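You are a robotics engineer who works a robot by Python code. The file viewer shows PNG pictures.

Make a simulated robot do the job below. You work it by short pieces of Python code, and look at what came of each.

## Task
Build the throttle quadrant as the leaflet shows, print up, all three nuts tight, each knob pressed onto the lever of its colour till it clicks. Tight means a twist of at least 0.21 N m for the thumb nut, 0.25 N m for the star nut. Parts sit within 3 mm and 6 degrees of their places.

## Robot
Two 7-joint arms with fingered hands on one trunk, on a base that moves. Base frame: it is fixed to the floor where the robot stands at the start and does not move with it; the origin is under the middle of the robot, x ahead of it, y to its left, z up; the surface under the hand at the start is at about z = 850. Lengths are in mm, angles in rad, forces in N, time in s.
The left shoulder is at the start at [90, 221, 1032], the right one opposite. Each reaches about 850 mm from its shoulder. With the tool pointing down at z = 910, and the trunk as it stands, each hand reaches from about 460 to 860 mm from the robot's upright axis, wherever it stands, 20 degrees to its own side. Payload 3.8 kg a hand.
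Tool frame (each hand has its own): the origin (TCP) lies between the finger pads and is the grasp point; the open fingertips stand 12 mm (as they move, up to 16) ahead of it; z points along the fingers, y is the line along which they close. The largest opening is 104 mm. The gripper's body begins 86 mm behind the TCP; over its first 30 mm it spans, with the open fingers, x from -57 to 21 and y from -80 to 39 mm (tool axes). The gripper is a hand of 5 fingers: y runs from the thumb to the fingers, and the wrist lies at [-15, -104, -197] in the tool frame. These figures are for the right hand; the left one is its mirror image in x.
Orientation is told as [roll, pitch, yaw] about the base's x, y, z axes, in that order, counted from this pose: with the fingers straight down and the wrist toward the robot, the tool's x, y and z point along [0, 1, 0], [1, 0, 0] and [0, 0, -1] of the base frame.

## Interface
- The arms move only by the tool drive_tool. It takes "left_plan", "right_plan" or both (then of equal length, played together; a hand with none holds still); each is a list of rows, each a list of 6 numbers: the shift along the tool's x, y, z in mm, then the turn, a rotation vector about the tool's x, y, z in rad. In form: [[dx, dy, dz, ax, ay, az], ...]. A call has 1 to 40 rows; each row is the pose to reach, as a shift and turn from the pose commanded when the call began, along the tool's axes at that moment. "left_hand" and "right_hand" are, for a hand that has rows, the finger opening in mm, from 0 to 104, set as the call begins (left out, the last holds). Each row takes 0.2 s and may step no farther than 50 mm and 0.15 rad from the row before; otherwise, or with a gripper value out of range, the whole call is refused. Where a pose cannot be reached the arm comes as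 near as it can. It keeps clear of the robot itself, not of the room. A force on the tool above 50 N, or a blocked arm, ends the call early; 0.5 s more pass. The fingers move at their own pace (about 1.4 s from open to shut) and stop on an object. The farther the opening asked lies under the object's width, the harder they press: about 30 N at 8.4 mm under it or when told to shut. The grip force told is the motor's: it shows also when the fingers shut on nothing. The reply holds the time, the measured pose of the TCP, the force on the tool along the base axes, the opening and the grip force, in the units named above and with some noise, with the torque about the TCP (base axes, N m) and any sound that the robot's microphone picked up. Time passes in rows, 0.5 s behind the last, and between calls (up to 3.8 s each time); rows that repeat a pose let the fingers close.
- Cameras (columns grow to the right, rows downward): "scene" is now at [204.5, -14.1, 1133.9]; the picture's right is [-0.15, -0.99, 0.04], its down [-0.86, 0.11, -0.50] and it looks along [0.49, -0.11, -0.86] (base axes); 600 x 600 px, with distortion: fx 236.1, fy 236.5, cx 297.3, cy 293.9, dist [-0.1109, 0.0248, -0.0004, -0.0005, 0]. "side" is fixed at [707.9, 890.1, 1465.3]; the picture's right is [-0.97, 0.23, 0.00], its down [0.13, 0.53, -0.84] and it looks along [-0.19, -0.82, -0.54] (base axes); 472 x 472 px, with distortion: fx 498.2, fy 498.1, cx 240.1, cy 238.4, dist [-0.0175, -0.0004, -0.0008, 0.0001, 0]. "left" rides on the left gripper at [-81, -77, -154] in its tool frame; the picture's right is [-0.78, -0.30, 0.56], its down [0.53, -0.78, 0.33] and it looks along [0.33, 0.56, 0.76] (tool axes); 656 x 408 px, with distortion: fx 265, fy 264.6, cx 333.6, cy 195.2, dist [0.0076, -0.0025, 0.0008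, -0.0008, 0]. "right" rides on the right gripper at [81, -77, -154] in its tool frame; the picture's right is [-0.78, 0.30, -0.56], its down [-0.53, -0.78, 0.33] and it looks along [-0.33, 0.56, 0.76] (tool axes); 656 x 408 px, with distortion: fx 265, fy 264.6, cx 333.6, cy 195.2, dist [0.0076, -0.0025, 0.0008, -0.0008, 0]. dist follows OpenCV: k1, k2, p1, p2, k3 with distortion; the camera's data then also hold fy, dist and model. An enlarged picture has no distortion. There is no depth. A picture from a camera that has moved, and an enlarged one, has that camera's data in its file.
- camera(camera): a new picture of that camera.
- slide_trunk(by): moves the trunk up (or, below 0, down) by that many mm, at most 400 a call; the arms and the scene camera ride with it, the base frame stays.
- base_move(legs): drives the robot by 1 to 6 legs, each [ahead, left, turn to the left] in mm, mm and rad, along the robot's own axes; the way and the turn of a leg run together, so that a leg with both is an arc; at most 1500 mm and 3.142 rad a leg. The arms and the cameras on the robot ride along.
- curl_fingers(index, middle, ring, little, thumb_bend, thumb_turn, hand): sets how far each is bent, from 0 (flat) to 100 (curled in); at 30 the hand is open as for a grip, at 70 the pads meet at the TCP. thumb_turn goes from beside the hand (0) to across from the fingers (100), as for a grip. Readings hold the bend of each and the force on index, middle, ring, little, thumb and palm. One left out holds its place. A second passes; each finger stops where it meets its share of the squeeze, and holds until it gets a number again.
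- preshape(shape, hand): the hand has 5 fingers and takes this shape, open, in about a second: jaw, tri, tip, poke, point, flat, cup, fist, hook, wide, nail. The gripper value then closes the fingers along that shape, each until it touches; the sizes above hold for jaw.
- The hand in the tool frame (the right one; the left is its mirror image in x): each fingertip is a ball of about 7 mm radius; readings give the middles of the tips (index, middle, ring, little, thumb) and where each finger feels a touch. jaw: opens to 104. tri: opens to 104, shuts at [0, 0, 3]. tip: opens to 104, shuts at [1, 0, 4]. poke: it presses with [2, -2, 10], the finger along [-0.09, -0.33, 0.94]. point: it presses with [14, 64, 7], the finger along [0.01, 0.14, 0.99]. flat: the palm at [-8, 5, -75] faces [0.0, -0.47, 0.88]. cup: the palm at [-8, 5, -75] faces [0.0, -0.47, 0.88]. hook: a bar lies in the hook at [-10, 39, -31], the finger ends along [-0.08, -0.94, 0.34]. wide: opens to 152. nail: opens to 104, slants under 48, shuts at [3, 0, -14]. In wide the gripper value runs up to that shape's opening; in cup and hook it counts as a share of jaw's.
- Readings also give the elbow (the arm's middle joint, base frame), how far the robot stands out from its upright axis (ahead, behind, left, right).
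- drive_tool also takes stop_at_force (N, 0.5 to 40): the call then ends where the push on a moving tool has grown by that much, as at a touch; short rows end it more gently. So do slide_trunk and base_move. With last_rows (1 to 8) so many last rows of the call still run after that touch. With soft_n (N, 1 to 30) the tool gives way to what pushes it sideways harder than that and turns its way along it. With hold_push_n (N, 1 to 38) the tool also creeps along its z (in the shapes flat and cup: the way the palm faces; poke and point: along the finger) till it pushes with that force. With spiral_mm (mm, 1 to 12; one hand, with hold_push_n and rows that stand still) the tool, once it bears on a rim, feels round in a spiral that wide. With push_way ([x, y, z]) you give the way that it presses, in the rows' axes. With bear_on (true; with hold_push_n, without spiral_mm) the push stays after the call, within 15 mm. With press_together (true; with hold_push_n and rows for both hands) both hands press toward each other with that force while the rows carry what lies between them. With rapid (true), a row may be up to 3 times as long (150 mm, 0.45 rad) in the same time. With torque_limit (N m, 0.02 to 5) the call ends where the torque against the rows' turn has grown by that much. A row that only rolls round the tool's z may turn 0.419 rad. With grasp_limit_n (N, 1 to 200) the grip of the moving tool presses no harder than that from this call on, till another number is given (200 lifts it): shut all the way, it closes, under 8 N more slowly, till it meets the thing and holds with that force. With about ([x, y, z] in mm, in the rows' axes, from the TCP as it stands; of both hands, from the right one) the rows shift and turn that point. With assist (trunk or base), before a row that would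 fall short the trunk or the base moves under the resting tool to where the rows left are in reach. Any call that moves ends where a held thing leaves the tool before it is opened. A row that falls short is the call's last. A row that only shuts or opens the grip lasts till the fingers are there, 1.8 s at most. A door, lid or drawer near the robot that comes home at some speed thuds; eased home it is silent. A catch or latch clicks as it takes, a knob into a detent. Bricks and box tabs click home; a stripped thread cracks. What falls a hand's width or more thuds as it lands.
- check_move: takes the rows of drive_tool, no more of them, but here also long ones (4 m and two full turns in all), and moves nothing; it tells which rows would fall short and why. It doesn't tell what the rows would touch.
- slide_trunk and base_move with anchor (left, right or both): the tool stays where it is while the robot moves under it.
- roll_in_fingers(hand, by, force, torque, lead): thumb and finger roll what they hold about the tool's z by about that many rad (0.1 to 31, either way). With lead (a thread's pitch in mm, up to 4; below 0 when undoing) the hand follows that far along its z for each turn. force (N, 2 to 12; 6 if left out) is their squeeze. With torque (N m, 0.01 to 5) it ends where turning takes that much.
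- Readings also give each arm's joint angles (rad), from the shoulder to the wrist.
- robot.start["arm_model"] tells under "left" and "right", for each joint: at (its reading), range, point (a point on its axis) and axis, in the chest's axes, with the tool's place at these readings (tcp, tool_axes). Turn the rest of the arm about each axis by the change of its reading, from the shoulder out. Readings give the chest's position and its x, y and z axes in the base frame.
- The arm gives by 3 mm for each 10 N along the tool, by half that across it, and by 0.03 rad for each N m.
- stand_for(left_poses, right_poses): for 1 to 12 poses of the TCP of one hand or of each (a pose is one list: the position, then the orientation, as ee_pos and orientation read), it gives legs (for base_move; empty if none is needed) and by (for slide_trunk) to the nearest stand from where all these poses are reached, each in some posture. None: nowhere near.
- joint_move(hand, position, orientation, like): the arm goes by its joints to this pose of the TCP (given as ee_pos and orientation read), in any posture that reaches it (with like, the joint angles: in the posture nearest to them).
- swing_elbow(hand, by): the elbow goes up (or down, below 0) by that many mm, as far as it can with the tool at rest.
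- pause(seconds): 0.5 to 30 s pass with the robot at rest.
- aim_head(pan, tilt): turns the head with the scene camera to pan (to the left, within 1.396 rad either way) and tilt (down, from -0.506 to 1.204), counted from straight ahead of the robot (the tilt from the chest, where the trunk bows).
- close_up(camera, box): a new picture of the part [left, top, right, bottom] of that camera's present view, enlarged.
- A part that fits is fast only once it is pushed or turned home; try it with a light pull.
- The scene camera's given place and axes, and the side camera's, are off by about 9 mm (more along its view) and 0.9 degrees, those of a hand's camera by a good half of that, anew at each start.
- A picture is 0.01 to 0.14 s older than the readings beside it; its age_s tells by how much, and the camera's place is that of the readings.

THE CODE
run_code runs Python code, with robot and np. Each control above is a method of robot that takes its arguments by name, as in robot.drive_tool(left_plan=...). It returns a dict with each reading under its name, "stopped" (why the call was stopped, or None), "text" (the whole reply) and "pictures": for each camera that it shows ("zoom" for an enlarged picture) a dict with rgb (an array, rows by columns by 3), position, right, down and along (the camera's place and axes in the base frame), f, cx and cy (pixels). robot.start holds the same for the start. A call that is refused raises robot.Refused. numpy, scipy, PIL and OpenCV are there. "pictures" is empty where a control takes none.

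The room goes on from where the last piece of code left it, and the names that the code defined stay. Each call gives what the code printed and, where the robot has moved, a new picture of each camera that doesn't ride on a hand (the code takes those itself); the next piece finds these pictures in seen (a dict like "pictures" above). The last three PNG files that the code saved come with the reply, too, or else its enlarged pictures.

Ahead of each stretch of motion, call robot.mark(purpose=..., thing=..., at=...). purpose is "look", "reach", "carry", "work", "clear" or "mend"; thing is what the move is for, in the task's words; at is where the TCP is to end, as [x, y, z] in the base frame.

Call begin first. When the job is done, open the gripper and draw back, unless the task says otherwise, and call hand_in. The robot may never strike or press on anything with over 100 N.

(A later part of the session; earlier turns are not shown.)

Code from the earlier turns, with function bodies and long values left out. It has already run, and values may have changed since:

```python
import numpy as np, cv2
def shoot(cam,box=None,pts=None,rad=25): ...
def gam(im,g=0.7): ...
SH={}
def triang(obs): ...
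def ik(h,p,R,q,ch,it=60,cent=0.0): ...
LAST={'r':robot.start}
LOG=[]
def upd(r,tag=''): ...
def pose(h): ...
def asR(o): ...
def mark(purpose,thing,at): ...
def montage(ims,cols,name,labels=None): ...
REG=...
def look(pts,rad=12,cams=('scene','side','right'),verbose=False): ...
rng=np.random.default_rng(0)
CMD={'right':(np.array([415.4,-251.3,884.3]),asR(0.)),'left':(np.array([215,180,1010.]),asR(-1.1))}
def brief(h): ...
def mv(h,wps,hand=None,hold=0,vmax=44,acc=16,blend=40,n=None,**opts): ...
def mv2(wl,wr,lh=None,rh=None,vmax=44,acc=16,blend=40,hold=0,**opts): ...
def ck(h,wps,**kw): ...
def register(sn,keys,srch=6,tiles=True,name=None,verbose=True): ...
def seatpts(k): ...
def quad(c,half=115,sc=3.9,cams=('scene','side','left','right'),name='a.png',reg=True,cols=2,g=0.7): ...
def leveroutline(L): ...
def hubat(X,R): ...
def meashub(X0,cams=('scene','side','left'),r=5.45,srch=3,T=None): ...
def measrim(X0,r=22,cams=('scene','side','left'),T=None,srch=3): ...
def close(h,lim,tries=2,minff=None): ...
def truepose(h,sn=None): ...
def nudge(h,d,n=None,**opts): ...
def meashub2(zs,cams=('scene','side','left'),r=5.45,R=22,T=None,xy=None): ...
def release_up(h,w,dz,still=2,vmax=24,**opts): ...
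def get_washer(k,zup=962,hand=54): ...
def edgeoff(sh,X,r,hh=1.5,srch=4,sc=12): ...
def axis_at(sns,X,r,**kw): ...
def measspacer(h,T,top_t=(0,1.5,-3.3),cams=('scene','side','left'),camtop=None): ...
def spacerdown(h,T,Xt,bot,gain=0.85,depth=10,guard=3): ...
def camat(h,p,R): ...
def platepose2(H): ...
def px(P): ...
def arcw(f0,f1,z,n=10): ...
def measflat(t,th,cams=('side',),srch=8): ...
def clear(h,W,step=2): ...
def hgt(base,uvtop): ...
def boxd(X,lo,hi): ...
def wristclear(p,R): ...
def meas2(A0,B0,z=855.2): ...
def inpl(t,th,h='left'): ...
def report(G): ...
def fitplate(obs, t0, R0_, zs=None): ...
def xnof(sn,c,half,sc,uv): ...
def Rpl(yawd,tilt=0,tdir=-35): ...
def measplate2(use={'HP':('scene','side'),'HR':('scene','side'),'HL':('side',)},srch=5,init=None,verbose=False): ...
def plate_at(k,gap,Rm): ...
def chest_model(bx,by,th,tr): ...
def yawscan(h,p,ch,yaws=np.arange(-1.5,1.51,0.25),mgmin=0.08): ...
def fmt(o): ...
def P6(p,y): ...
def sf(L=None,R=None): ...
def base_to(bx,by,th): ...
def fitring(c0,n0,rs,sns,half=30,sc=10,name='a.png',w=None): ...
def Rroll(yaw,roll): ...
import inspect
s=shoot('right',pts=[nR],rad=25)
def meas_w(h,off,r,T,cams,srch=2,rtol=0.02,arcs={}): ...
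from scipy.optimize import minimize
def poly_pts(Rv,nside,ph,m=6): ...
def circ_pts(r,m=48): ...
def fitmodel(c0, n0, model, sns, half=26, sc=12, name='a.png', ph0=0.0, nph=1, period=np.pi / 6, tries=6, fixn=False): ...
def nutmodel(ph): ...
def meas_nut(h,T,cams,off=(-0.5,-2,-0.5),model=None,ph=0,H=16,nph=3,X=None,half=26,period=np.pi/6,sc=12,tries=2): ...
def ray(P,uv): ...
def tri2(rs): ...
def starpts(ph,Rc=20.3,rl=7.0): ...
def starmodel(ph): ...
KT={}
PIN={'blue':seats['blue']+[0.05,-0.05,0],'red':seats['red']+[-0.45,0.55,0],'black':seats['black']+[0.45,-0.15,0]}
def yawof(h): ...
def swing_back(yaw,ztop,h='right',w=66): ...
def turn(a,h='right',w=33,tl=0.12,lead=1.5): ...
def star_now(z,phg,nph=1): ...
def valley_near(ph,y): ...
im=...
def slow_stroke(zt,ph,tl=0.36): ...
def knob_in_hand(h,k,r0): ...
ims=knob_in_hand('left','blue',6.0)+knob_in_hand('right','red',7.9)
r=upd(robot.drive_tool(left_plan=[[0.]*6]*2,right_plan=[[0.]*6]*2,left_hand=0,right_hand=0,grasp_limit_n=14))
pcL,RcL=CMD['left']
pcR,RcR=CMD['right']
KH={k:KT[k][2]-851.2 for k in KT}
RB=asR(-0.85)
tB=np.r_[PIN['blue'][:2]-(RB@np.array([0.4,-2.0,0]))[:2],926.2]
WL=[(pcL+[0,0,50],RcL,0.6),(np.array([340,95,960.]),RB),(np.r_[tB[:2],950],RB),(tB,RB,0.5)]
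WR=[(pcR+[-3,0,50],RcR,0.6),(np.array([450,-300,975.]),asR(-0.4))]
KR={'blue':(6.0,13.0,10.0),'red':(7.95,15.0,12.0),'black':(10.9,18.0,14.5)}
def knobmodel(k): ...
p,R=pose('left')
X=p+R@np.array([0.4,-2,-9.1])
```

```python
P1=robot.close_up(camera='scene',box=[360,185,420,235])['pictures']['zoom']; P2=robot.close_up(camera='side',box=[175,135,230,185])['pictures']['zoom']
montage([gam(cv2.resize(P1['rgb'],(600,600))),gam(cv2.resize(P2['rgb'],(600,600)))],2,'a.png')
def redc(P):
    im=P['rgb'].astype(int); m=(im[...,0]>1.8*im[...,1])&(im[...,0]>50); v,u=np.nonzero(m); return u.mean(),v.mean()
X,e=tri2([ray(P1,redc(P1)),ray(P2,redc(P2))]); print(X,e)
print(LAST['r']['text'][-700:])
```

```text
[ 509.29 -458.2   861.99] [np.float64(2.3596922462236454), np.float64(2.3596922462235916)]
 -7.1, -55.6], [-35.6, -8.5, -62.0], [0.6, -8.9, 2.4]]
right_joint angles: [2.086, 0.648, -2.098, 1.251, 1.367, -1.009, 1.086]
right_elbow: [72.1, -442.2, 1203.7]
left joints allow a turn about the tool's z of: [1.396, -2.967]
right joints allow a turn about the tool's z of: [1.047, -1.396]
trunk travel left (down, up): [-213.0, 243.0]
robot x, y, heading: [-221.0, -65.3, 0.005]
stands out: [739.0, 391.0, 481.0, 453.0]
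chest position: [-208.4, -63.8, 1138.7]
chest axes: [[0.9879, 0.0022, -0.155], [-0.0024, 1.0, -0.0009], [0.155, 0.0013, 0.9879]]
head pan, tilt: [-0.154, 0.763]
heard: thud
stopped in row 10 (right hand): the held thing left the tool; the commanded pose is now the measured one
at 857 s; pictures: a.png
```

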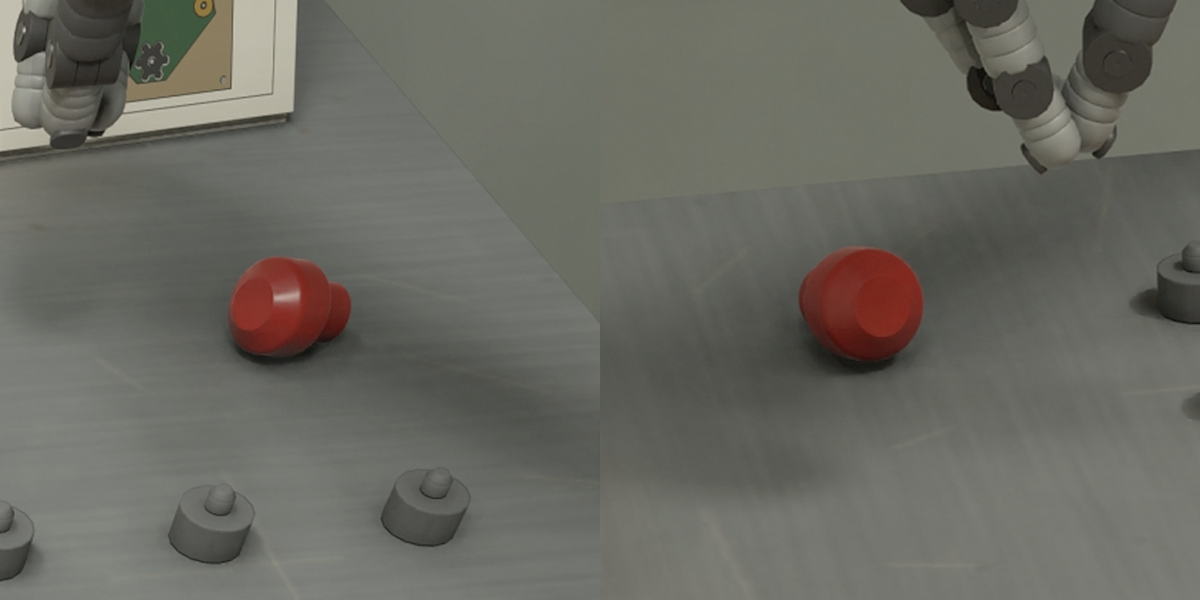

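```python
def knob_curves(k):
    rt,rh,hc=KR[k]; H=KH[k]
    return rt,rh,hc,H
def fitknob(k,c0,n0,sns,half=30,sc=9,name='a.png',tries=5,bottom=True):
    rt,rh,hc,H=knob_curves(k); V=[]; n0=np.array(n0,float); n0/=np.linalg.norm(n0)
    u0=np.cross(n0,[0.3,0.5,0.8] if abs(n0[2])<0.9 else [0,1,0]); u0/=np.linalg.norm(u0); v0=np.cross(n0,u0)
    for sn in sns:
        im,topx,_=SH[sn].facing(c0-n0*H/2,half,sc); f=cv2.GaussianBlur(np.log(im.astype(np.float32)+12),(0,0),1.8)
        V.append((im,topx,cv2.Sobel(f,cv2.CV_32F,1,0)/8,cv2.Sobel(f,cv2.CV_32F,0,1)/8,SH[sn].pose()[0]))
    def ax(v):
        n=n0+(v[3]*u0+v[4]*v0)/20; n/=np.linalg.norm(n); return v[:3]+n*H/2,n
    def curves(v,o):
        top,n=ax(v); d=o-v[:3]; d/=np.linalg.norm(d); e1=d-(d@n)*n; e1/=np.linalg.norm(e1); e2=np.cross(n,e1); Ps=[];Ts=[]
        def arc(r,h,a0,a1,m):
            a=np.linspace(a0,a1,m)[:,None]; Ps.append(top-h*n+r*(np.cos(a)*e1+np.sin(a)*e2)); Ts.append(-np.sin(a)*e1+np.cos(a)*e2)
        def line(r,h0,h1,m):
            for s in(1,-1): Ps.append(top-np.linspace(h0,h1,m)[:,None]*n+s*r*e2); Ts.append(np.tile(n,(m,1)))
        if d@n>0.1: arc(rt,0,0,2*np.pi*0.97,32); arc(9,H-0.2,-1.5,1.5,26)
        else: arc(9,H-0.1,0,2*np.pi*0.97,40)
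        line(rh,8.5,6+hc,8); line(9,H-6,H-0.5,8)
        return np.vstack(Ps),np.vstack(Ts)
    def cost(v):
        s=0
        for im,topx,gx,gy,o in V:
            P,T=curves(v,o); u=np.array(topx(P),np.float32); t=np.array(topx(P+0.2*T),np.float32)-u; t/=np.linalg.norm(t,axis=1,keepdims=True)+1e-9
            GX=cv2.remap(gx,u[None,:,0],u[None,:,1],cv2.INTER_LINEAR)[0]; GY=cv2.remap(gy,u[None,:,0],u[None,:,1],cv2.INTER_LINEAR)[0]
            s+=np.sqrt(np.linalg.norm(GX*t[:,1:2]-GY*t[:,0:1],axis=1)+0.002).mean()
        return -s
    best=None
    for j in range(tries):
        w=np.r_[c0-n0*H/2,0,0]+(rng.normal(0,0.9,5) if j else 0)
        if best is not None and j%2==0: w=best.x+rng.normal(0,0.5,5)
        o=minimize(cost,w,method='Nelder-Mead',options=dict(initial_simplex=np.vstack([w,w+0.9*np.eye(5)]),xatol=0.02,fatol=1e-5,maxiter=400))
        if best is None or o.fun<best.fun: best=o
    v=best.x; ims=[]
    for im,topx,_,_,o in V:
        im=gam(im).copy()
        for u in topx(curves(v,o)[0][::2]): cv2.circle(im,(int(u[0]*16),int(u[1]*16)),18,(0,255,0),-1,cv2.LINE_AA,4)
        ims.append(im)
    montage(ims,len(ims),name); top,n=ax(v)
    print(k,'top',top.round(2),'bottom',(top-H*n).round(2),'n',n.round(3),'tilt %.1f dir %.0f cost %.3f'%(np.degrees(np.arccos(n[2])),np.degrees(np.arctan2(n[1],n[0])),best.fun)); return top,n
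p,R=pose('left')
top,n=fitknob('blue',p+R@np.array([0.4,-2,-9.1]),[0,0,1],['tscene','tside'],tries=8)
print('in tool: top',R.T@(top-p),'bottom',R.T@(top-KH['blue']*n-p),LAST['r']['left_fingertips'],LAST['r']['left_touch'])
```

```text
blue top [363.72  49.94 964.46] bottom [361.8   49.63 930.87] n [0.06 0.01 1.  ] tilt 3.3 dir 9 cost -0.580
in tool: top [ 0.17 -2.42 -8.04] bottom [-1.21 -3.22 25.56] [[-8.7, 11.6, 3.9], [8.1, 12.8, 4.0], [25.1, -3.9, -64.5], [36.4, -4.6, -71.5], [0.0, -18.9, 4.0]] [[-6.7, 8.3, 4.1], [6.1, 8.8, 3.8], None, None, [-0.9, -14.4, 3.0]]
at 857 s; pictures: a.png
```

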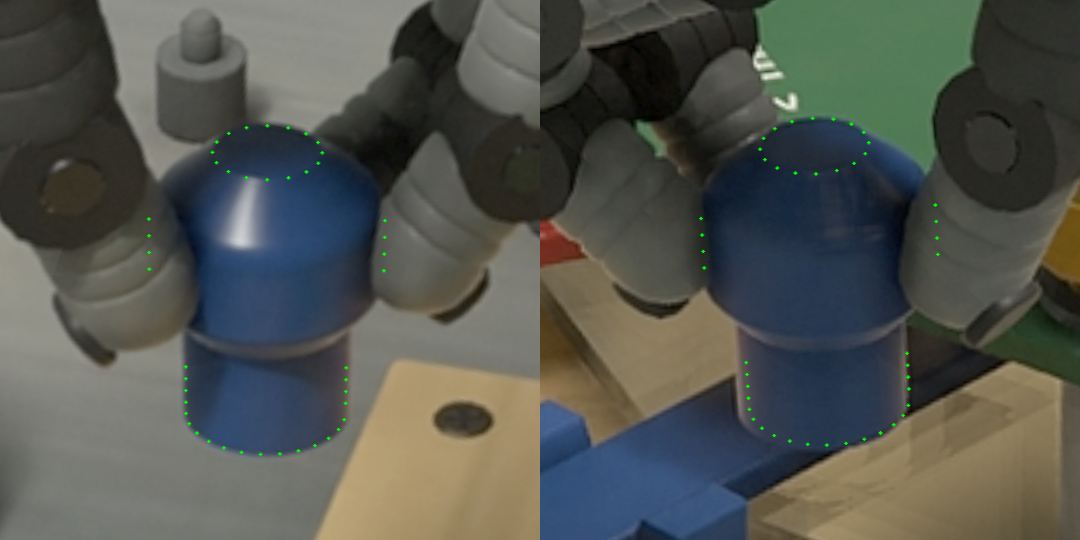

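```python
tB=np.r_[PIN['blue'][:2]-(RB@np.array([-0.6,-3.0,0]))[:2],926.7]
mark('carry','blue knob',tB)
mv('left',[(np.r_[tB[:2]+[-2,4],945],RB),(tB,RB,0.5)],vmax=24,acc=8,blend=15)
def meas_knob(h,k,cams,off,tries=6):
    p,R=pose(h); X=p+R@np.array(off,float)
    look([X-[0,0,8],X-[0,0,30]],26,cams)
    top,n=fitknob(k,X,[0,0,1],['t'+c_ for c_ in cams],tries=tries); B=top-KH[k]*n
    print('bottom off pin',(B-PIN[k]).round(2),'top off',(top-PIN[k]).round(2),'top in tool',(R.T@(top-p)).round(2)); return top,n,B
top,n,B=meas_knob('left','blue',('scene','side'),(0.2,-2.4,-8.2))
```

```text
t 859.2 left [393.5, -4.1, 926.8] [-0.003, -0.002, -0.849] F [-0.1, 0.0, -0.2] T [-0.03, 0.01, 0.0] w 16.3 g 14.0 ff [5.8, 6.9, 0.1, 0.0, 12.4, 0.0] elbow [85.4, 296.2, 1080.3]
  off cmd [ 0.1 -0.6  0.1] [-0.2   0.05  0.06]
blue top [391.6   -2.6  935.63] bottom [391.07  -2.63 902.  ] n [0.02 0.   1.  ] tilt 0.9 dir 3 cost -0.566
bottom off pin [ 0.1  -0.94  4.9 ] top off [ 0.63 -0.91 38.53] top in tool [-0.46 -2.36 -8.84]
at 859 s; pictures: scene, side, a.png
```

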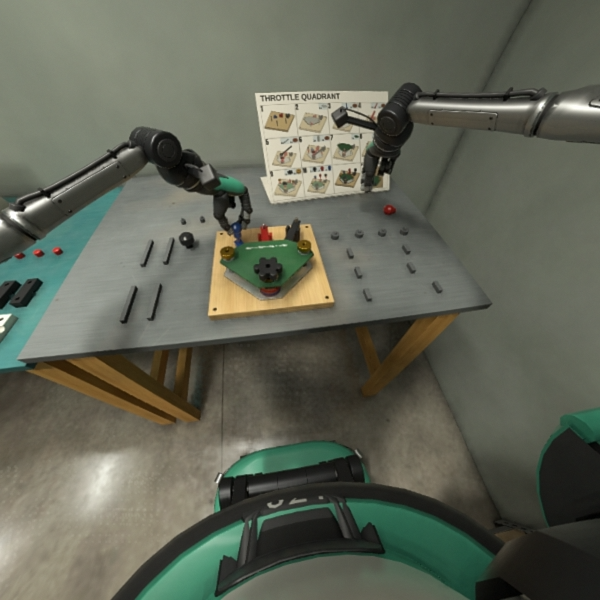

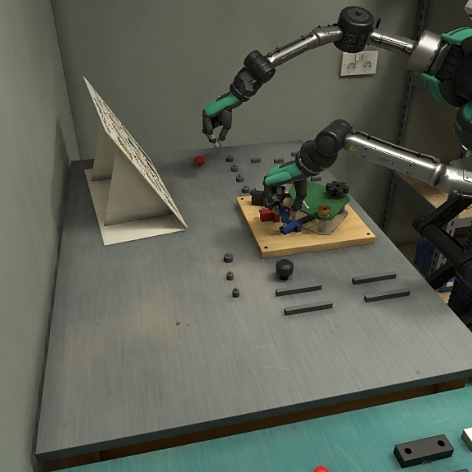

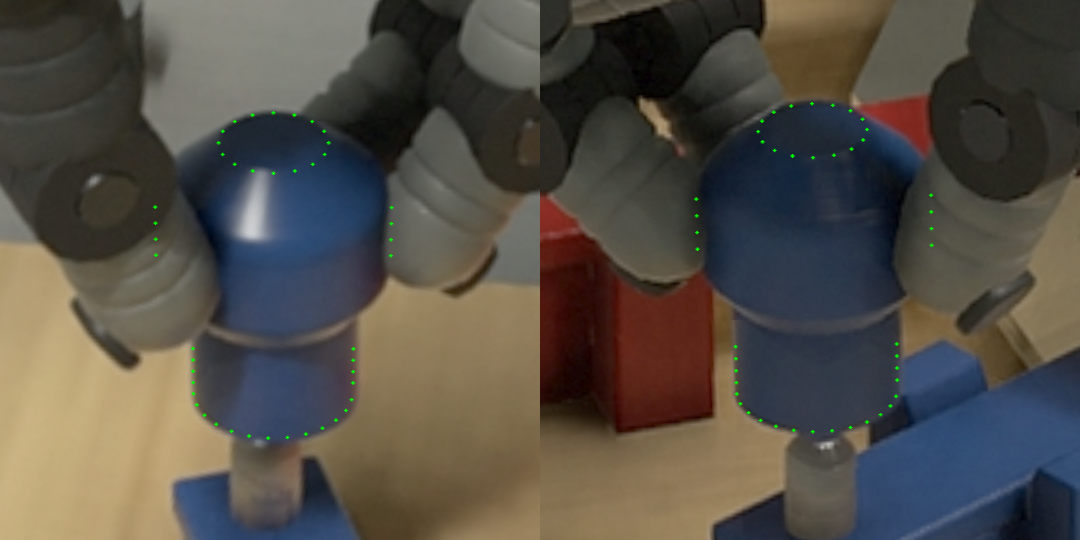

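```python
pc,Rc=CMD['left']
d=np.array([-0.1,0.7,0])
r=mv('left',[(pc+d+[0,0,-3],Rc,0.7),(pc+d+[0,0,-17],Rc)],vmax=2.5,acc=2,blend=0.5,stop_at_force=4)
top,n,B=meas_knob('left','blue',('scene','side'),(-0.3,-2.4,-8.8))
```

```text
t 861.5 left [395.4, -7.0, 912.9] [0.004, -0.01, -0.849] F [3.8, -4.8, 4.1] T [0.03, 0.01, -0.02] w 4.6 g 13.8 ff [0.1, 1.3, 0.1, 0.0, 0.0, 0.1] elbow [83.6, 297.0, 1079.2]
  (cmd reset; off [ 2.1 -4.2  3.2] )
blue top [393.4   -7.93 924.12] bottom [392.28  -7.55 890.5 ] n [ 0.03 -0.01  1.  ] tilt 2.0 dir -19 cost -0.366
bottom off pin [ 1.31 -5.87 -6.6 ] top off [ 2.43 -6.24 27.02] top in tool [ -2.07  -0.51 -11.23]
at 863 s; pictures: scene, side, a.png
```

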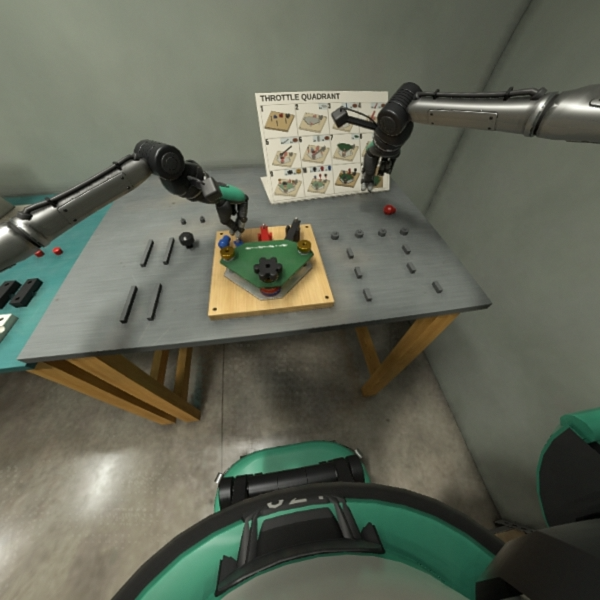

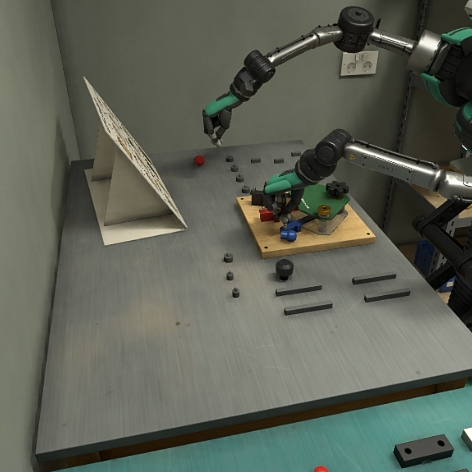

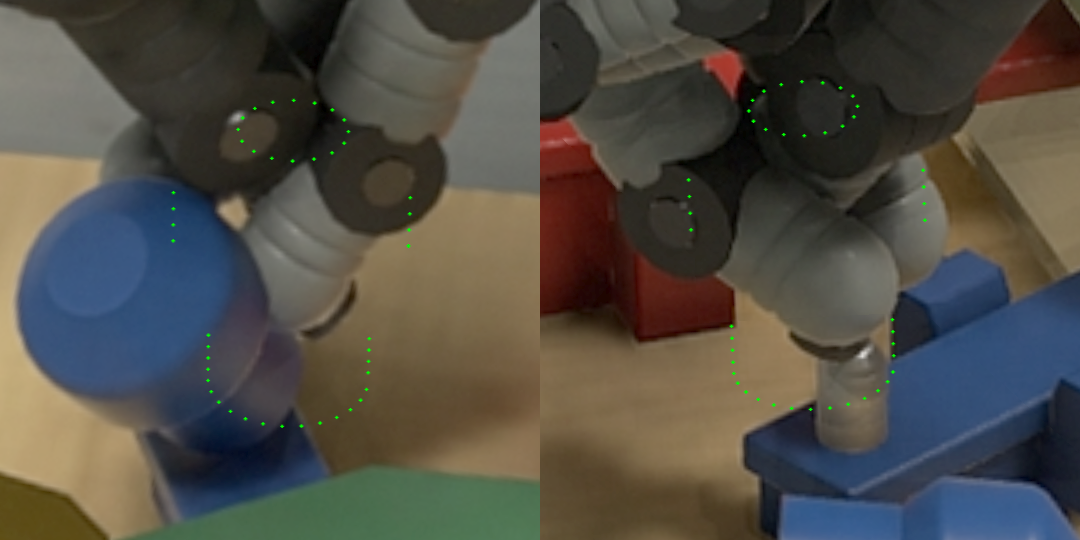

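```python
print(LAST['r']['left_fingertips'],LAST['r'].get('left_touch'))
quad([385,25,890],half=70,sc=4.2,cams=('scene','side','left'),cols=3,reg=False)
```

```text
[[-9.8, 5.1, 3.1], [9.7, 0.9, 0.6], [25.1, -3.9, -64.5], [36.4, -4.6, -71.5], [-1.9, 4.6, -3.7]] [None, [5.9, -0.9, 5.7], None, None, None]
at 863 s; pictures: a.png
```

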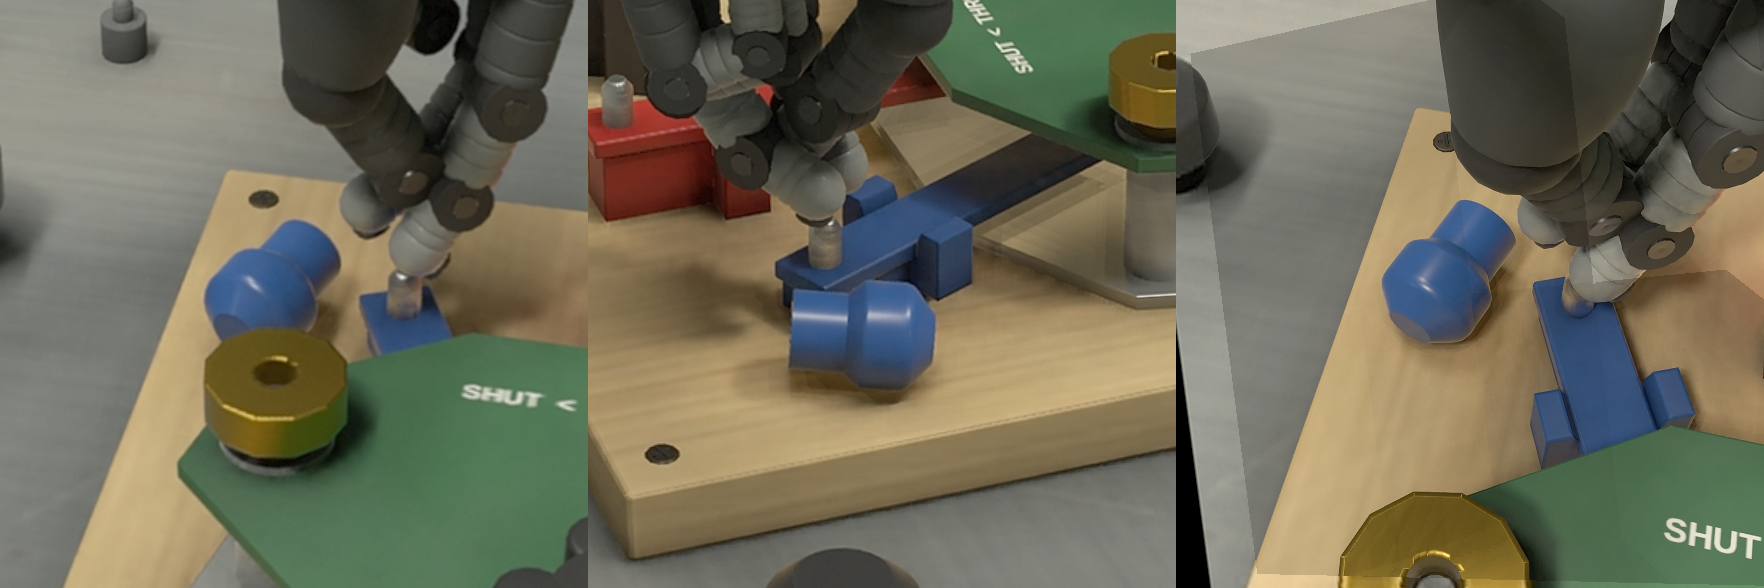

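```python
for nm,rr in LOG[-7:]:
    print(rr['t'],nm)
    for h in('left','right'):
        ft=rr[h+'_fingertips']; print('   ',h,rr[h+'_gripper_width'],rr[h+'_grip_force'],[ft[i] for i in(0,1,4)],rr[h+'_bend'],rr[h+'_finger forces'])
print('--- earlier holds')
last=None
for nm,rr in LOG:
    if rr['t']>412: break
    for h in('left','right'):
        ff=rr[h+'_finger forces']
        if ff[4]>2 and rr[h+'_shape'] in('tri','tip','jaw') and rr[h+'_gripper_width']<30:
            ft=rr[h+'_fingertips']; print(rr['t'],h[0],rr[h+'_shape'],rr[h+'_gripper_width'],rr[h+'_grip_force'],ft[0],ft[4],round(rr[h+'_ee_pos'][2]))
```

```text
851.2 mv2
    left 44.3 0.0 [[-8.5, 29.1, 3.3], [9.5, 29.0, 3.4], [0.6, -29.9, 1.9]] [53.0, 53.0, 95.0, 96.0, 51.0, 100.0] [0.0, 0.0, 0.0, 0.1, 0.1, 0.1]
    right 47.0 0.0 [[8.0, 30.1, 3.6], [-9.3, 30.5, 4.6], [0.2, -31.4, 3.4]] [52.0, 51.0, 95.0, 96.0, 53.0, 100.0] [0.1, 0.1, 0.1, 0.0, 0.1, 0.0]
851.9 mv2
    left 44.3 0.1 [[-8.5, 29.1, 3.3], [9.5, 29.0, 3.4], [0.6, -29.9, 1.9]] [53.0, 53.0, 95.0, 96.0, 51.0, 100.0] [0.1, 0.0, 0.0, 0.0, 0.1, 0.1]
    right 47.0 0.0 [[8.0, 30.1, 3.6], [-9.3, 30.5, 4.6], [0.2, -31.4, 3.4]] [52.0, 51.0, 95.0, 96.0, 53.0, 100.0] [0.0, 0.1, 0.0, 0.0, 0.0, 0.0]
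853.6 
    left 21.2 3.2 [[-8.4, 14.2, 3.7], [9.1, 15.9, 3.6], [0.0, -22.1, 2.9]] [65.0, 64.0, 95.0, 96.0, 59.0, 100.0] [0.6, 0.5, 0.0, 0.0, 1.3, 0.0]
    right 20.6 5.9 [[9.2, 16.3, 5.4], [-9.3, 18.3, 4.2], [0.1, -20.1, 3.4]] [62.0, 62.0, 97.0, 99.0, 61.0, 100.0] [4.3, 2.0, 0.0, 0.0, 6.2, 0.0]
854.5 
    left 18.2 11.5 [[-8.8, 13.4, 3.5], [8.9, 12.6, 3.8], [0.4, -20.3, 3.3]] [66.0, 65.0, 100.0, 100.0, 60.0, 100.0] [4.6, 5.5, 0.0, 0.0, 10.2, 0.0]
    right 19.0 12.1 [[9.2, 17.0, 4.9], [-8.7, 16.5, 4.4], [0.6, -19.4, 2.8]] [62.0, 62.0, 100.0, 100.0, 61.0, 100.0] [6.8, 4.5, 0.0, 0.0, 11.5, 0.0]
856.9 mv2
    left 16.3 13.3 [[-8.7, 11.6, 3.9], [8.1, 12.8, 4.0], [0.0, -18.9, 4.0]] [66.0, 65.0, 100.0, 100.0, 61.0, 100.0] [5.7, 7.3, 0.0, 0.0, 12.5, 0.1]
    right 0.0 0.1 [[9.2, 5.3, 3.5], [-9.4, 7.8, 4.4], [0.6, -8.9, 2.4]] [70.0, 69.0, 95.0, 96.0, 70.0, 100.0] [0.1, 0.0, 0.0, 0.0, 0.0, 0.0]
859.2 mv left
    left 16.3 14.0 [[-8.7, 11.6, 3.9], [8.1, 12.8, 4.0], [-0.8, -20.0, 2.5]] [66.0, 65.0, 100.0, 100.0, 61.0, 100.0] [5.8, 6.9, 0.1, 0.0, 12.4, 0.0]
    right 0.0 14.2 [[7.9, 2.9, 4.4], [-9.0, 3.1, 2.8], [-0.7, -1.9, 1.4]] [70.0, 71.0, 100.0, 100.0, 70.0, 100.0] [0.1, 0.1, 0.0, 0.0, 0.1, 0.0]
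861.5 mv left
    left 4.6 13.8 [[-9.8, 5.1, 3.1], [9.7, 0.9, 0.6], [-1.9, 4.6, -3.7]] [71.0, 72.0, 100.0, 100.0, 75.0, 100.0] [0.1, 1.3, 0.1, 0.0, 0.0, 0.1]
    right 0.0 14.2 [[8.0, -2.6, 2.1], [-10.1, -3.6, -2.1], [0.4, 13.0, -4.6]] [72.0, 74.0, 100.0, 100.0, 75.0, 100.0] [0.0, 0.0, 0.0, 0.1, 0.0, 0.1]
--- earlier holds
150.1 r tri 12.2 22.0 [8.5, 9.8, 3.7] [1.1, -16.7, 2.4] 868
154.7 r tri 11.2 21.9 [9.0, 10.3, 3.7] [1.1, -16.7, 2.4] 938
158.2 r tri 10.8 22.2 [6.9, 10.6, 4.3] [1.1, -16.7, 2.4] 888
178.9 r tri 11.1 22.2 [7.1, 12.4, 4.6] [0.1, -14.8, 3.3] 869
182.8 r tri 11.0 21.4 [7.3, 11.4, 3.9] [-2.0, -15.4, 2.8] 939
185.1 r tri 11.0 21.9 [7.2, 10.6, 4.2] [-2.5, -14.7, 3.1] 921
203.9 r tri 12.4 17.7 [8.5, 10.3, 4.2] [-0.2, -18.1, 2.5] 899
207.3 r tri 9.3 18.0 [7.3, 8.7, 3.7] [-0.6, -17.6, 3.4] 938
208.6 r tri 9.4 18.4 [7.3, 8.7, 3.7] [-0.7, -17.7, 3.0] 936
209.6 r tri 9.3 18.0 [7.3, 8.7, 3.7] [-0.1, -17.8, 2.8] 930
210.9 r tri 9.3 17.9 [7.3, 8.7, 3.7] [-0.1, -17.8, 2.8] 916
212.9 r tri 8.7 18.0 [7.3, 8.7, 3.7] [-0.1, -17.8, 2.8] 900
214.3 r tri 8.7 17.7 [7.3, 8.7, 3.7] [-0.1, -17.8, 2.8] 899
215.3 r tri 8.6 18.0 [7.3, 8.7, 3.7] [-0.1, -17.8, 2.8] 899
235.9 r tri 13.0 17.7 [9.1, 12.8, 4.2] [0.7, -15.9, 1.8] 871
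237.0 r tri 12.8 2.0 [9.1, 12.8, 4.2] [0.1, -16.1, 2.9] 869
237.7 r tri 12.5 18.2 [8.9, 12.2, 4.1] [-0.3, -15.0, 3.1] 869
241.4 r tri 11.7 18.4 [8.9, 12.2, 4.1] [-0.3, -15.0, 3.1] 940
242.5 r tri 11.7 17.6 [8.9, 12.2, 4.1] [-0.3, -15.0, 3.1] 936
243.1 r tri 11.7 17.6 [8.9, 12.2, 4.1] [-0.3, -15.0, 3.1] 936
243.9 r tri 11.7 17.7 [8.9, 12.2, 4.1] [-0.3, -15.0, 3.1] 932
244.4 r tri 11.7 18.5 [8.9, 12.2, 4.1] [-0.3, -15.0, 3.1] 931
245.7 r tri 11.2 17.6 [8.9, 12.2, 4.1] [-0.3, -15.0, 3.1] 921
247.0 r tri 11.0 17.9 [8.9, 12.2, 4.1] [-0.3, -15.0, 3.1] 906
271.1 r tri 10.8 5.2 [9.1, 12.2, 4.2] [-0.7, -12.8, 2.7] 883
274.4 r tri 10.7 7.3 [7.8, 10.4, 3.3] [-0.7, -12.8, 2.7] 963
276.9 r tri 10.1 7.2 [9.2, 10.1, 4.1] [-0.7, -12.8, 2.7] 947
279.2 r tri 8.8 7.4 [9.1, 10.4, 4.5] [-0.7, -12.8, 2.7] 907
288.5 l tri 11.2 7.2 [-9.8, 9.9, 3.6] [-0.6, -13.7, 2.9] 883
290.5 l tri 10.9 7.6 [-9.1, 8.6, 4.1] [-0.6, -13.2, 2.1] 965
294.4 l tri 9.2 7.2 [-8.0, 9.7, 4.2] [-0.5, -14.2, 3.5] 907
382.1 l tri 28.7 15.0 [-8.9, 19.1, 3.8] [-0.5, -20.8, 2.4] 867
383.2 l tri 27.1 15.0 [-8.7, 17.9, 3.9] [-0.5, -20.8, 2.4] 867
386.0 l tri 26.4 14.8 [-8.7, 17.9, 3.9] [0.1, -20.7, 2.7] 867
389.1 l tri 18.2 10.7 [-6.9, 7.0, 1.4] [-0.7, -15.0, 2.7] 935
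390.3 l tri 18.1 7.8 [-7.7, 8.4, 2.3] [1.0, -14.8, 1.7] 936
391.4 l tri 16.4 12.2 [-7.7, 8.4, 2.3] [-1.1, -12.9, 1.9] 933
392.0 l tri 13.2 13.9 [-7.0, 4.4, 1.8] [-3.4, -6.7, -0.3] 934
393.1 l tri 12.0 15.0 [-7.6, 6.8, 2.5] [-4.2, -4.1, -1.8] 928
394.3 l tri 11.8 15.0 [-7.6, 6.8, 2.5] [-2.8, -2.8, -1.2] 935
at 863 s; pictures: none, as the robot has not moved
```

```python
KB0=np.array([386,32,884.1]); KR0=np.array([508,-450,866.2])
REG['left']=[]
look([KB0],35,('scene','side','left'))
topB,nB=fitknob('blue',KB0+16*np.array([-0.97,0.25,0]),[-0.97,0.25,0.0],['tscene','tside'],tries=14,name='b.png')
SH['rs']=shoot('scene',pts=[KR0],rad=35); register('rs',['FR','NL','NR','FL'],verbose=False); SH['rd']=shoot('side',pts=[KR0],rad=35); SH['rr']=shoot('right',pts=[KR0],rad=35)
montage([gam(SH[s].facing(KR0,35,6)[0]) for s in('rs','rd','rr')],3,'a.png')
```

```text
blue top [376.82  37.24 882.87] bottom [408.15  25.36 885.84] n [-0.93  0.35 -0.09] tilt 95.1 dir 159 cost -0.660
at 863 s; pictures: b.png, a.png
```

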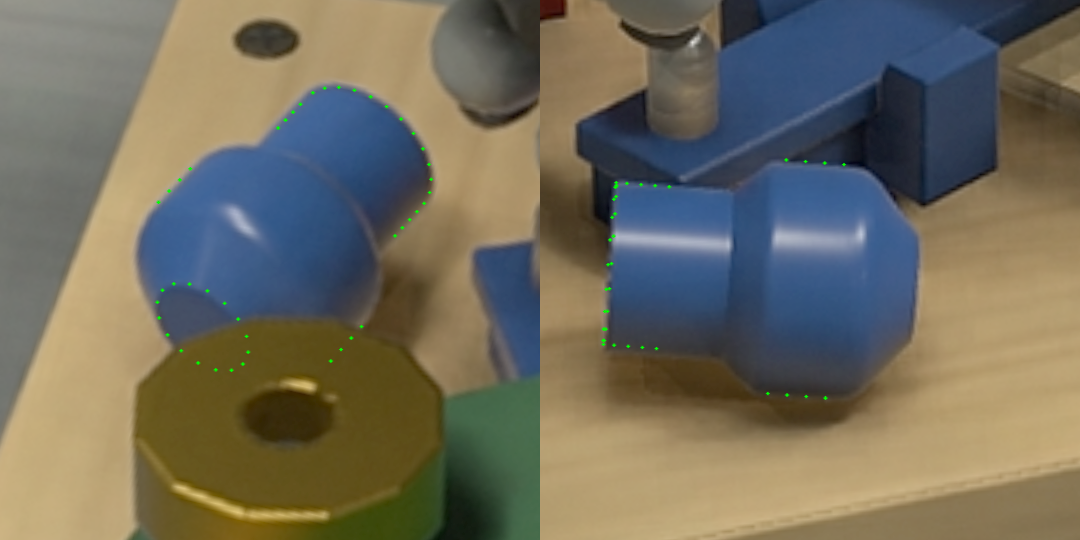

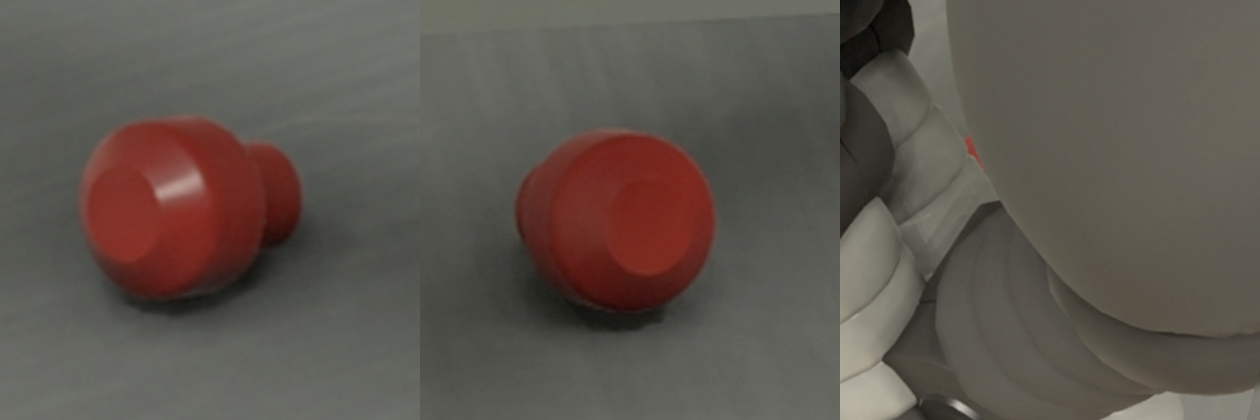

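```python
n0=np.array([-0.55,0.77,0.33])
topR,nR_=fitknob('red',np.array([508,-450,866.5])+13*n0,n0,['rs','rd'],tries=16,name='b.png')
print('head centre red',topR-12.7*nR_,'blue',topB-11.5*nB)
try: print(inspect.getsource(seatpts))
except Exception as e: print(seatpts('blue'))
```

```text
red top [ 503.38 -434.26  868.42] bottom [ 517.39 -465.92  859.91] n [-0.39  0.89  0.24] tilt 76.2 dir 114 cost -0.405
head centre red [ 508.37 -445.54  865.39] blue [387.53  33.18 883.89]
at 863 s; pictures: b.png
```

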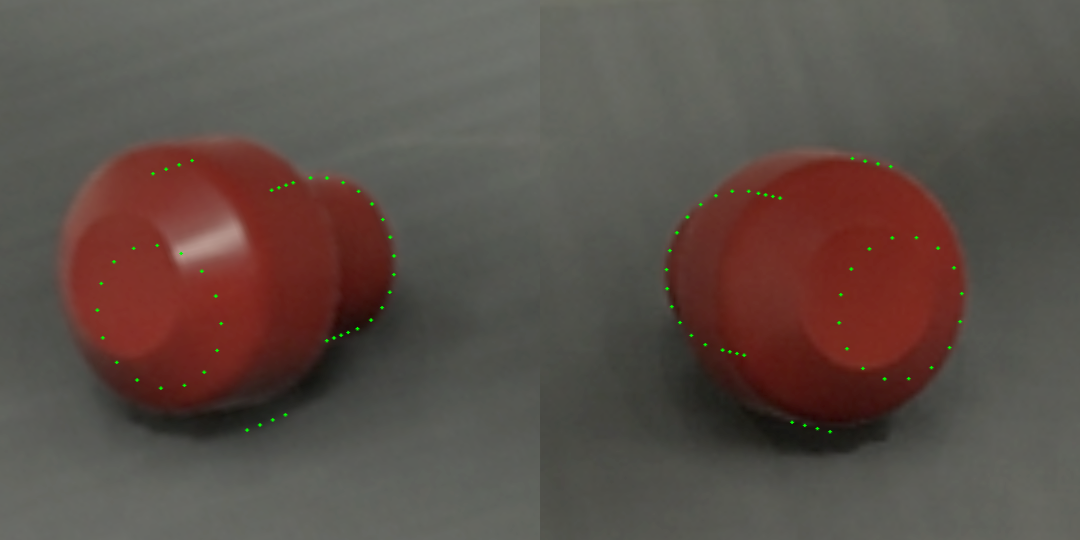

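```python
cc=np.array([508,-450,866.5])+13*n0-n0/np.linalg.norm(n0)*KH['red']/2
Xt,e=triang([(SH['rs'],xnof('rs',cc,30,9,(122,285))),(SH['rd'],xnof('rd',cc,30,9,(867-540,297)))]); print(Xt,e)
n1=Xt-np.array([517.39,-465.92,859.91]); print(np.linalg.norm(n1)); n1/=np.linalg.norm(n1)
topR,nR_=fitknob('red',Xt,n1,['rs','rd'],tries=6,name='b.png')
print('head centre red',topR-12.5*nR_)
```

```text
[ 507.42 -432.15  871.01] [0.1 0.1]
36.91848927420002
red top [ 507.88 -433.05  870.44] bottom [ 516.66 -466.01  860.08] n [-0.25  0.93  0.29] tilt 73.1 dir 105 cost -0.467
head centre red [ 510.95 -444.61  866.81]
at 863 s; pictures: b.png
```

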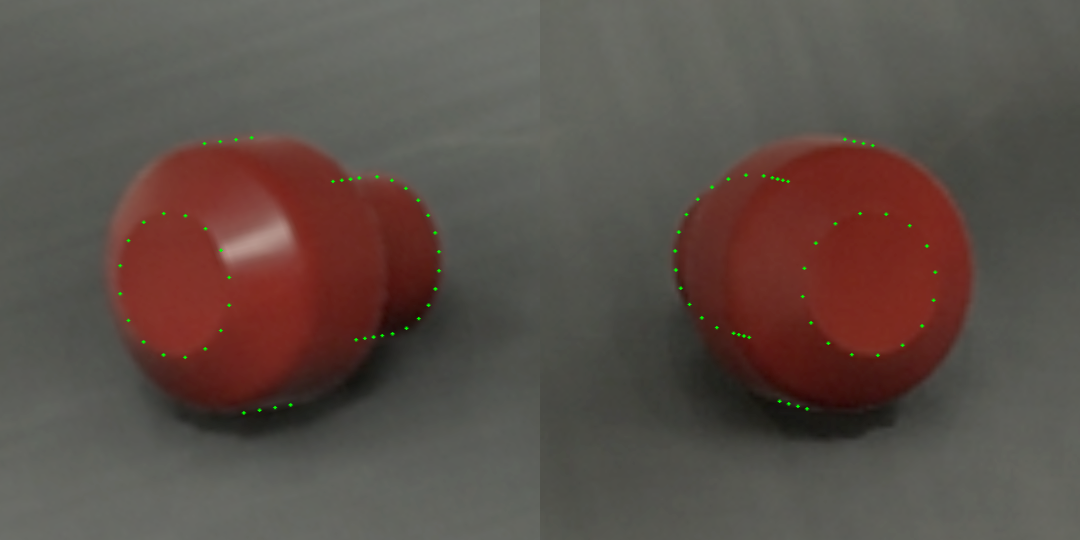

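```python
def Rtilt(yaw,th):
    # th>0: hand's body leans to the left of the pinch direction (azimuth yaw+90)
    y=np.array([np.cos(yaw),np.sin(yaw),0]); ah=np.array([-np.sin(yaw),np.cos(yaw),0]); z=-np.cos(th)*np.array([0,0,1.])-np.sin(th)*ah
    return np.c_[np.cross(y,z),y,z]
print(np.round(Rtilt(0.3,0)-asR(0.3),3).max())
rr=LAST['r']; ch=(np.array(rr['chest position']),np.array(rr['chest axes']).T)
chm=chest_model(*rr['robot x, y, heading'],88); print(ch,chm)
def reach(h,p,R,q=None):
    q=np.array(LAST['r'][h+'_joint angles']) if q is None else q
    qq,e,P,mg=ik(h,np.array(p,float),R,q,ch,it=80,cent=0.01); return qq,e,mg,P
hcR=topR-12.5*nR_
for th in (30,40,45):
    R=Rtilt(0.26,np.radians(th)); qq,e,mg,P=reach('right',hcR-3.6*R[:,2],R); print('R pick',th,'err %.1f mg %.2f'%(e,mg),qq.round(2),'elbow',P[3].round())
for yaw in(-0.4,0,0.26,0.6):
    R=Rtilt(yaw,np.radians(-33)); qq,e,mg,P=reach('right',[422,-66,930],R); print('R place',yaw,'err %.1f mg %.2f'%(e,mg),qq.round(2),'elbow',P[3].round())
for yaw in(-0.8,-0.4,0,0.3):
    R=Rtilt(yaw,np.radians(45)); qq,e,mg,P=reach('left',[391,-2,915],R); print('L place',yaw,'err %.1f mg %.2f'%(e,mg),qq.round(2),'elbow',P[3].round())
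for pt in([480,250,867],[350,120,867],[500,300,867]):
  for yaw in(-0.8,-0.4,0,0.3):
    R=Rtilt(yaw,np.radians(-45)); qq,e,mg,P=reach('left',pt,R); print('L pick',pt,yaw,'err %.1f mg %.2f'%(e,mg),qq.round(2),'elbow',P[3].round())
s=shoot('side',pts=[[400,180,851]],rad=230); im=s.ortho(np.array([400,180,851.2]),220,1.6)[0]; im=gam(im).copy(); montage([im],1,'a.png')
```

```text
0.0
(array([-205.9,  -65.9, 1140.5]), array([[ 0.99, -0.  ,  0.16],
       [ 0.  ,  1.  , -0.  ],
       [-0.16,  0.  ,  0.99]])) (array([-204.  ,  -63.12, 1134.52]), array([[ 0.99,  0.  ,  0.16],
       [-0.  ,  1.  , -0.  ],
       [-0.16,  0.  ,  0.99]]))
R pick 30 err 0.0 mg 0.94 [ 1.6   0.72 -1.62  1.03  0.93 -0.81  0.17] elbow [  70. -457. 1103.]
R pick 40 err 0.0 mg 0.91 [ 1.58  0.71 -1.65  1.1   0.68 -0.88  0.31] elbow [  72. -454. 1097.]
R pick 45 err 0.0 mg 0.90 [ 1.57  0.7  -1.66  1.12  0.56 -0.91  0.36] elbow [  74. -451. 1093.]
R place -0.4 err 0.0 mg 0.90 [ 1.62  0.54 -1.57  1.61  0.76 -1.02  1.9 ] elbow [  98. -411. 1107.]
R place 0 err 0.0 mg 0.99 [ 1.61  0.59 -1.55  1.49  1.17 -0.73  1.24] elbow [  91. -425. 1106.]
R place 0.26 err 0.0 mg 0.96 [ 1.57  0.55 -1.46  1.32  1.57 -0.73  0.64] elbow [  95. -415. 1095.]
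R place 0.6 err 0.0 mg 0.79 [ 1.5   0.39 -1.28  0.98  1.87 -0.99 -0.02] elbow [ 109. -372. 1079.]
L place -0.8 err 0.0 mg 0.64 [ 1.36  0.36 -0.95  0.73  1.93 -1.37 -0.36] elbow [ 102.  235. 1048.]
L place -0.4 err 0.0 mg 1.05 [ 1.19  0.65 -0.98  1.31  1.77 -0.94  0.19] elbow [  54.  312. 1022.]
L place 0 err 0.0 mg 0.85 [ 1.17  0.81 -1.1   1.66  1.22 -0.68  1.01] elbow [  26.  349. 1029.]
L place 0.3 err 0.0 mg 0.68 [ 1.08  0.79 -1.05  1.83  0.67 -0.84  1.62] elbow [  19.  346. 1012.]
L pick [480, 250, 867] -0.8 err 0.0 mg 1.06 [ 1.29  0.92 -1.29  1.46  0.67 -0.66 -0.21] elbow [  17.  370. 1058.]
L pick [480, 250, 867] -0.4 err 0.0 mg 0.99 [ 1.37  0.76 -1.38  1.39  0.4  -1.02  0.27] elbow [  51.  336. 1058.]
L pick [480, 250, 867] 0 err 0.0 mg 0.70 [ 1.46  0.53 -1.47  1.12  0.39 -1.31  0.53] elbow [  90.  278. 1067.]
L pick [480, 250, 867] 0.3 err 0.0 mg 0.58 [ 1.51  0.29 -1.52  0.73  0.45 -1.42  0.64] elbow [ 115.  210. 1074.]
L pick [350, 120, 867] -0.8 err 0.0 mg 0.47 [ 1.25  0.96 -1.4   2.05  0.3  -1.08  0.28] elbow [   4.  379. 1052.]
L pick [350, 120, 867] -0.4 err 0.0 mg 0.52 [ 1.39  0.75 -1.54  1.92  0.3  -1.49  0.6 ] elbow [  54.  332. 1058.]
L pick [350, 120, 867] 0 err 0.0 mg 0.31 [ 1.68  0.5  -1.85  1.68  0.61 -1.7   1.  ] elbow [ 102.  271. 1114.]
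L pick [350, 120, 867] 0.3 err 0.0 mg 0.20 [ 1.71  0.34 -1.9   1.43  0.81 -1.81  1.15] elbow [ 117.  227. 1122.]
L pick [500, 300, 867] -0.8 err 0.0 mg 1.22 [ 1.3   0.91 -1.27  1.29  0.86 -0.57 -0.44] elbow [  19.  369. 1059.]
L pick [500, 300, 867] -0.4 err 0.0 mg 1.12 [ 1.36  0.77 -1.34  1.25  0.46 -0.89  0.15] elbow [  49.  339. 1060.]
L pick [500, 300, 867] 0 err 0.0 mg 0.83 [ 1.45  0.54 -1.43  0.98  0.4  -1.18  0.43] elbow [  89.  281. 1067.]
L pick [500, 300, 867] 0.3 err 0.0 mg 0.43 [ 1.51  0.23 -1.47  0.47  0.44 -1.25  0.52] elbow [ 118.  194. 1075.]
Traceback (most recent call last):
  File "code365", line 21, in <module>
    s=shoot('side',pts=[[400,180,851]],rad=230); im=s.ortho(np.array([400,180,851.2]),220,1.6)[0]; im=gam(im).copy(); montage([im],1,'a.png')
                                                                                                                      ~~~~~~~^^^^^^^^^^^^^^^^
  File "code65", line 8, in montage
    M[k//cols*h:k//cols*h+i.shape[0],k%cols*w:k%cols*w+i.shape[1]]=i
    ~^^^^^^^^^^^^^^^^^^^^^^^^^^^^^^^^^^^^^^^^^^^^^^^^^^^^^^^^^^^^^
ValueError: could not broadcast input array from shape (704,3) into shape (704,3,3)
at 863 s; pictures: 5410_zoom.png, 5411_zoom.png, 5412_zoom.png
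```

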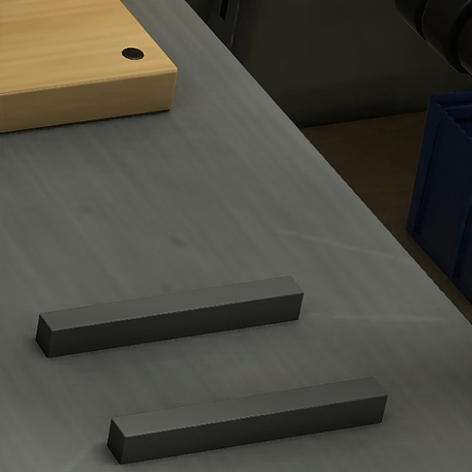

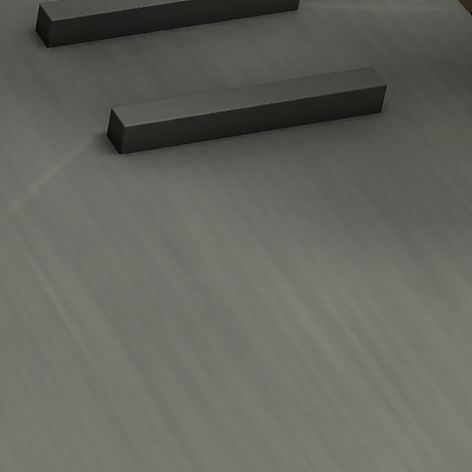

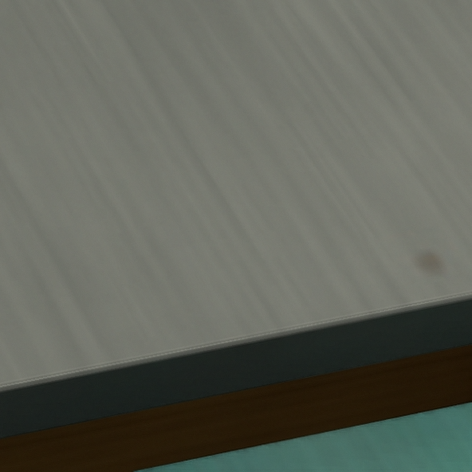

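```python
im=gam(s.ortho(np.array([400,180,851.2]),220,1.6)).copy()
im2=gam(SH['F2'].ortho(np.array([370,10,885.1]),80,4.4)).copy()
montage([im,im2],2,'a.png')
```

```text
at 863 s; pictures: a.png
```

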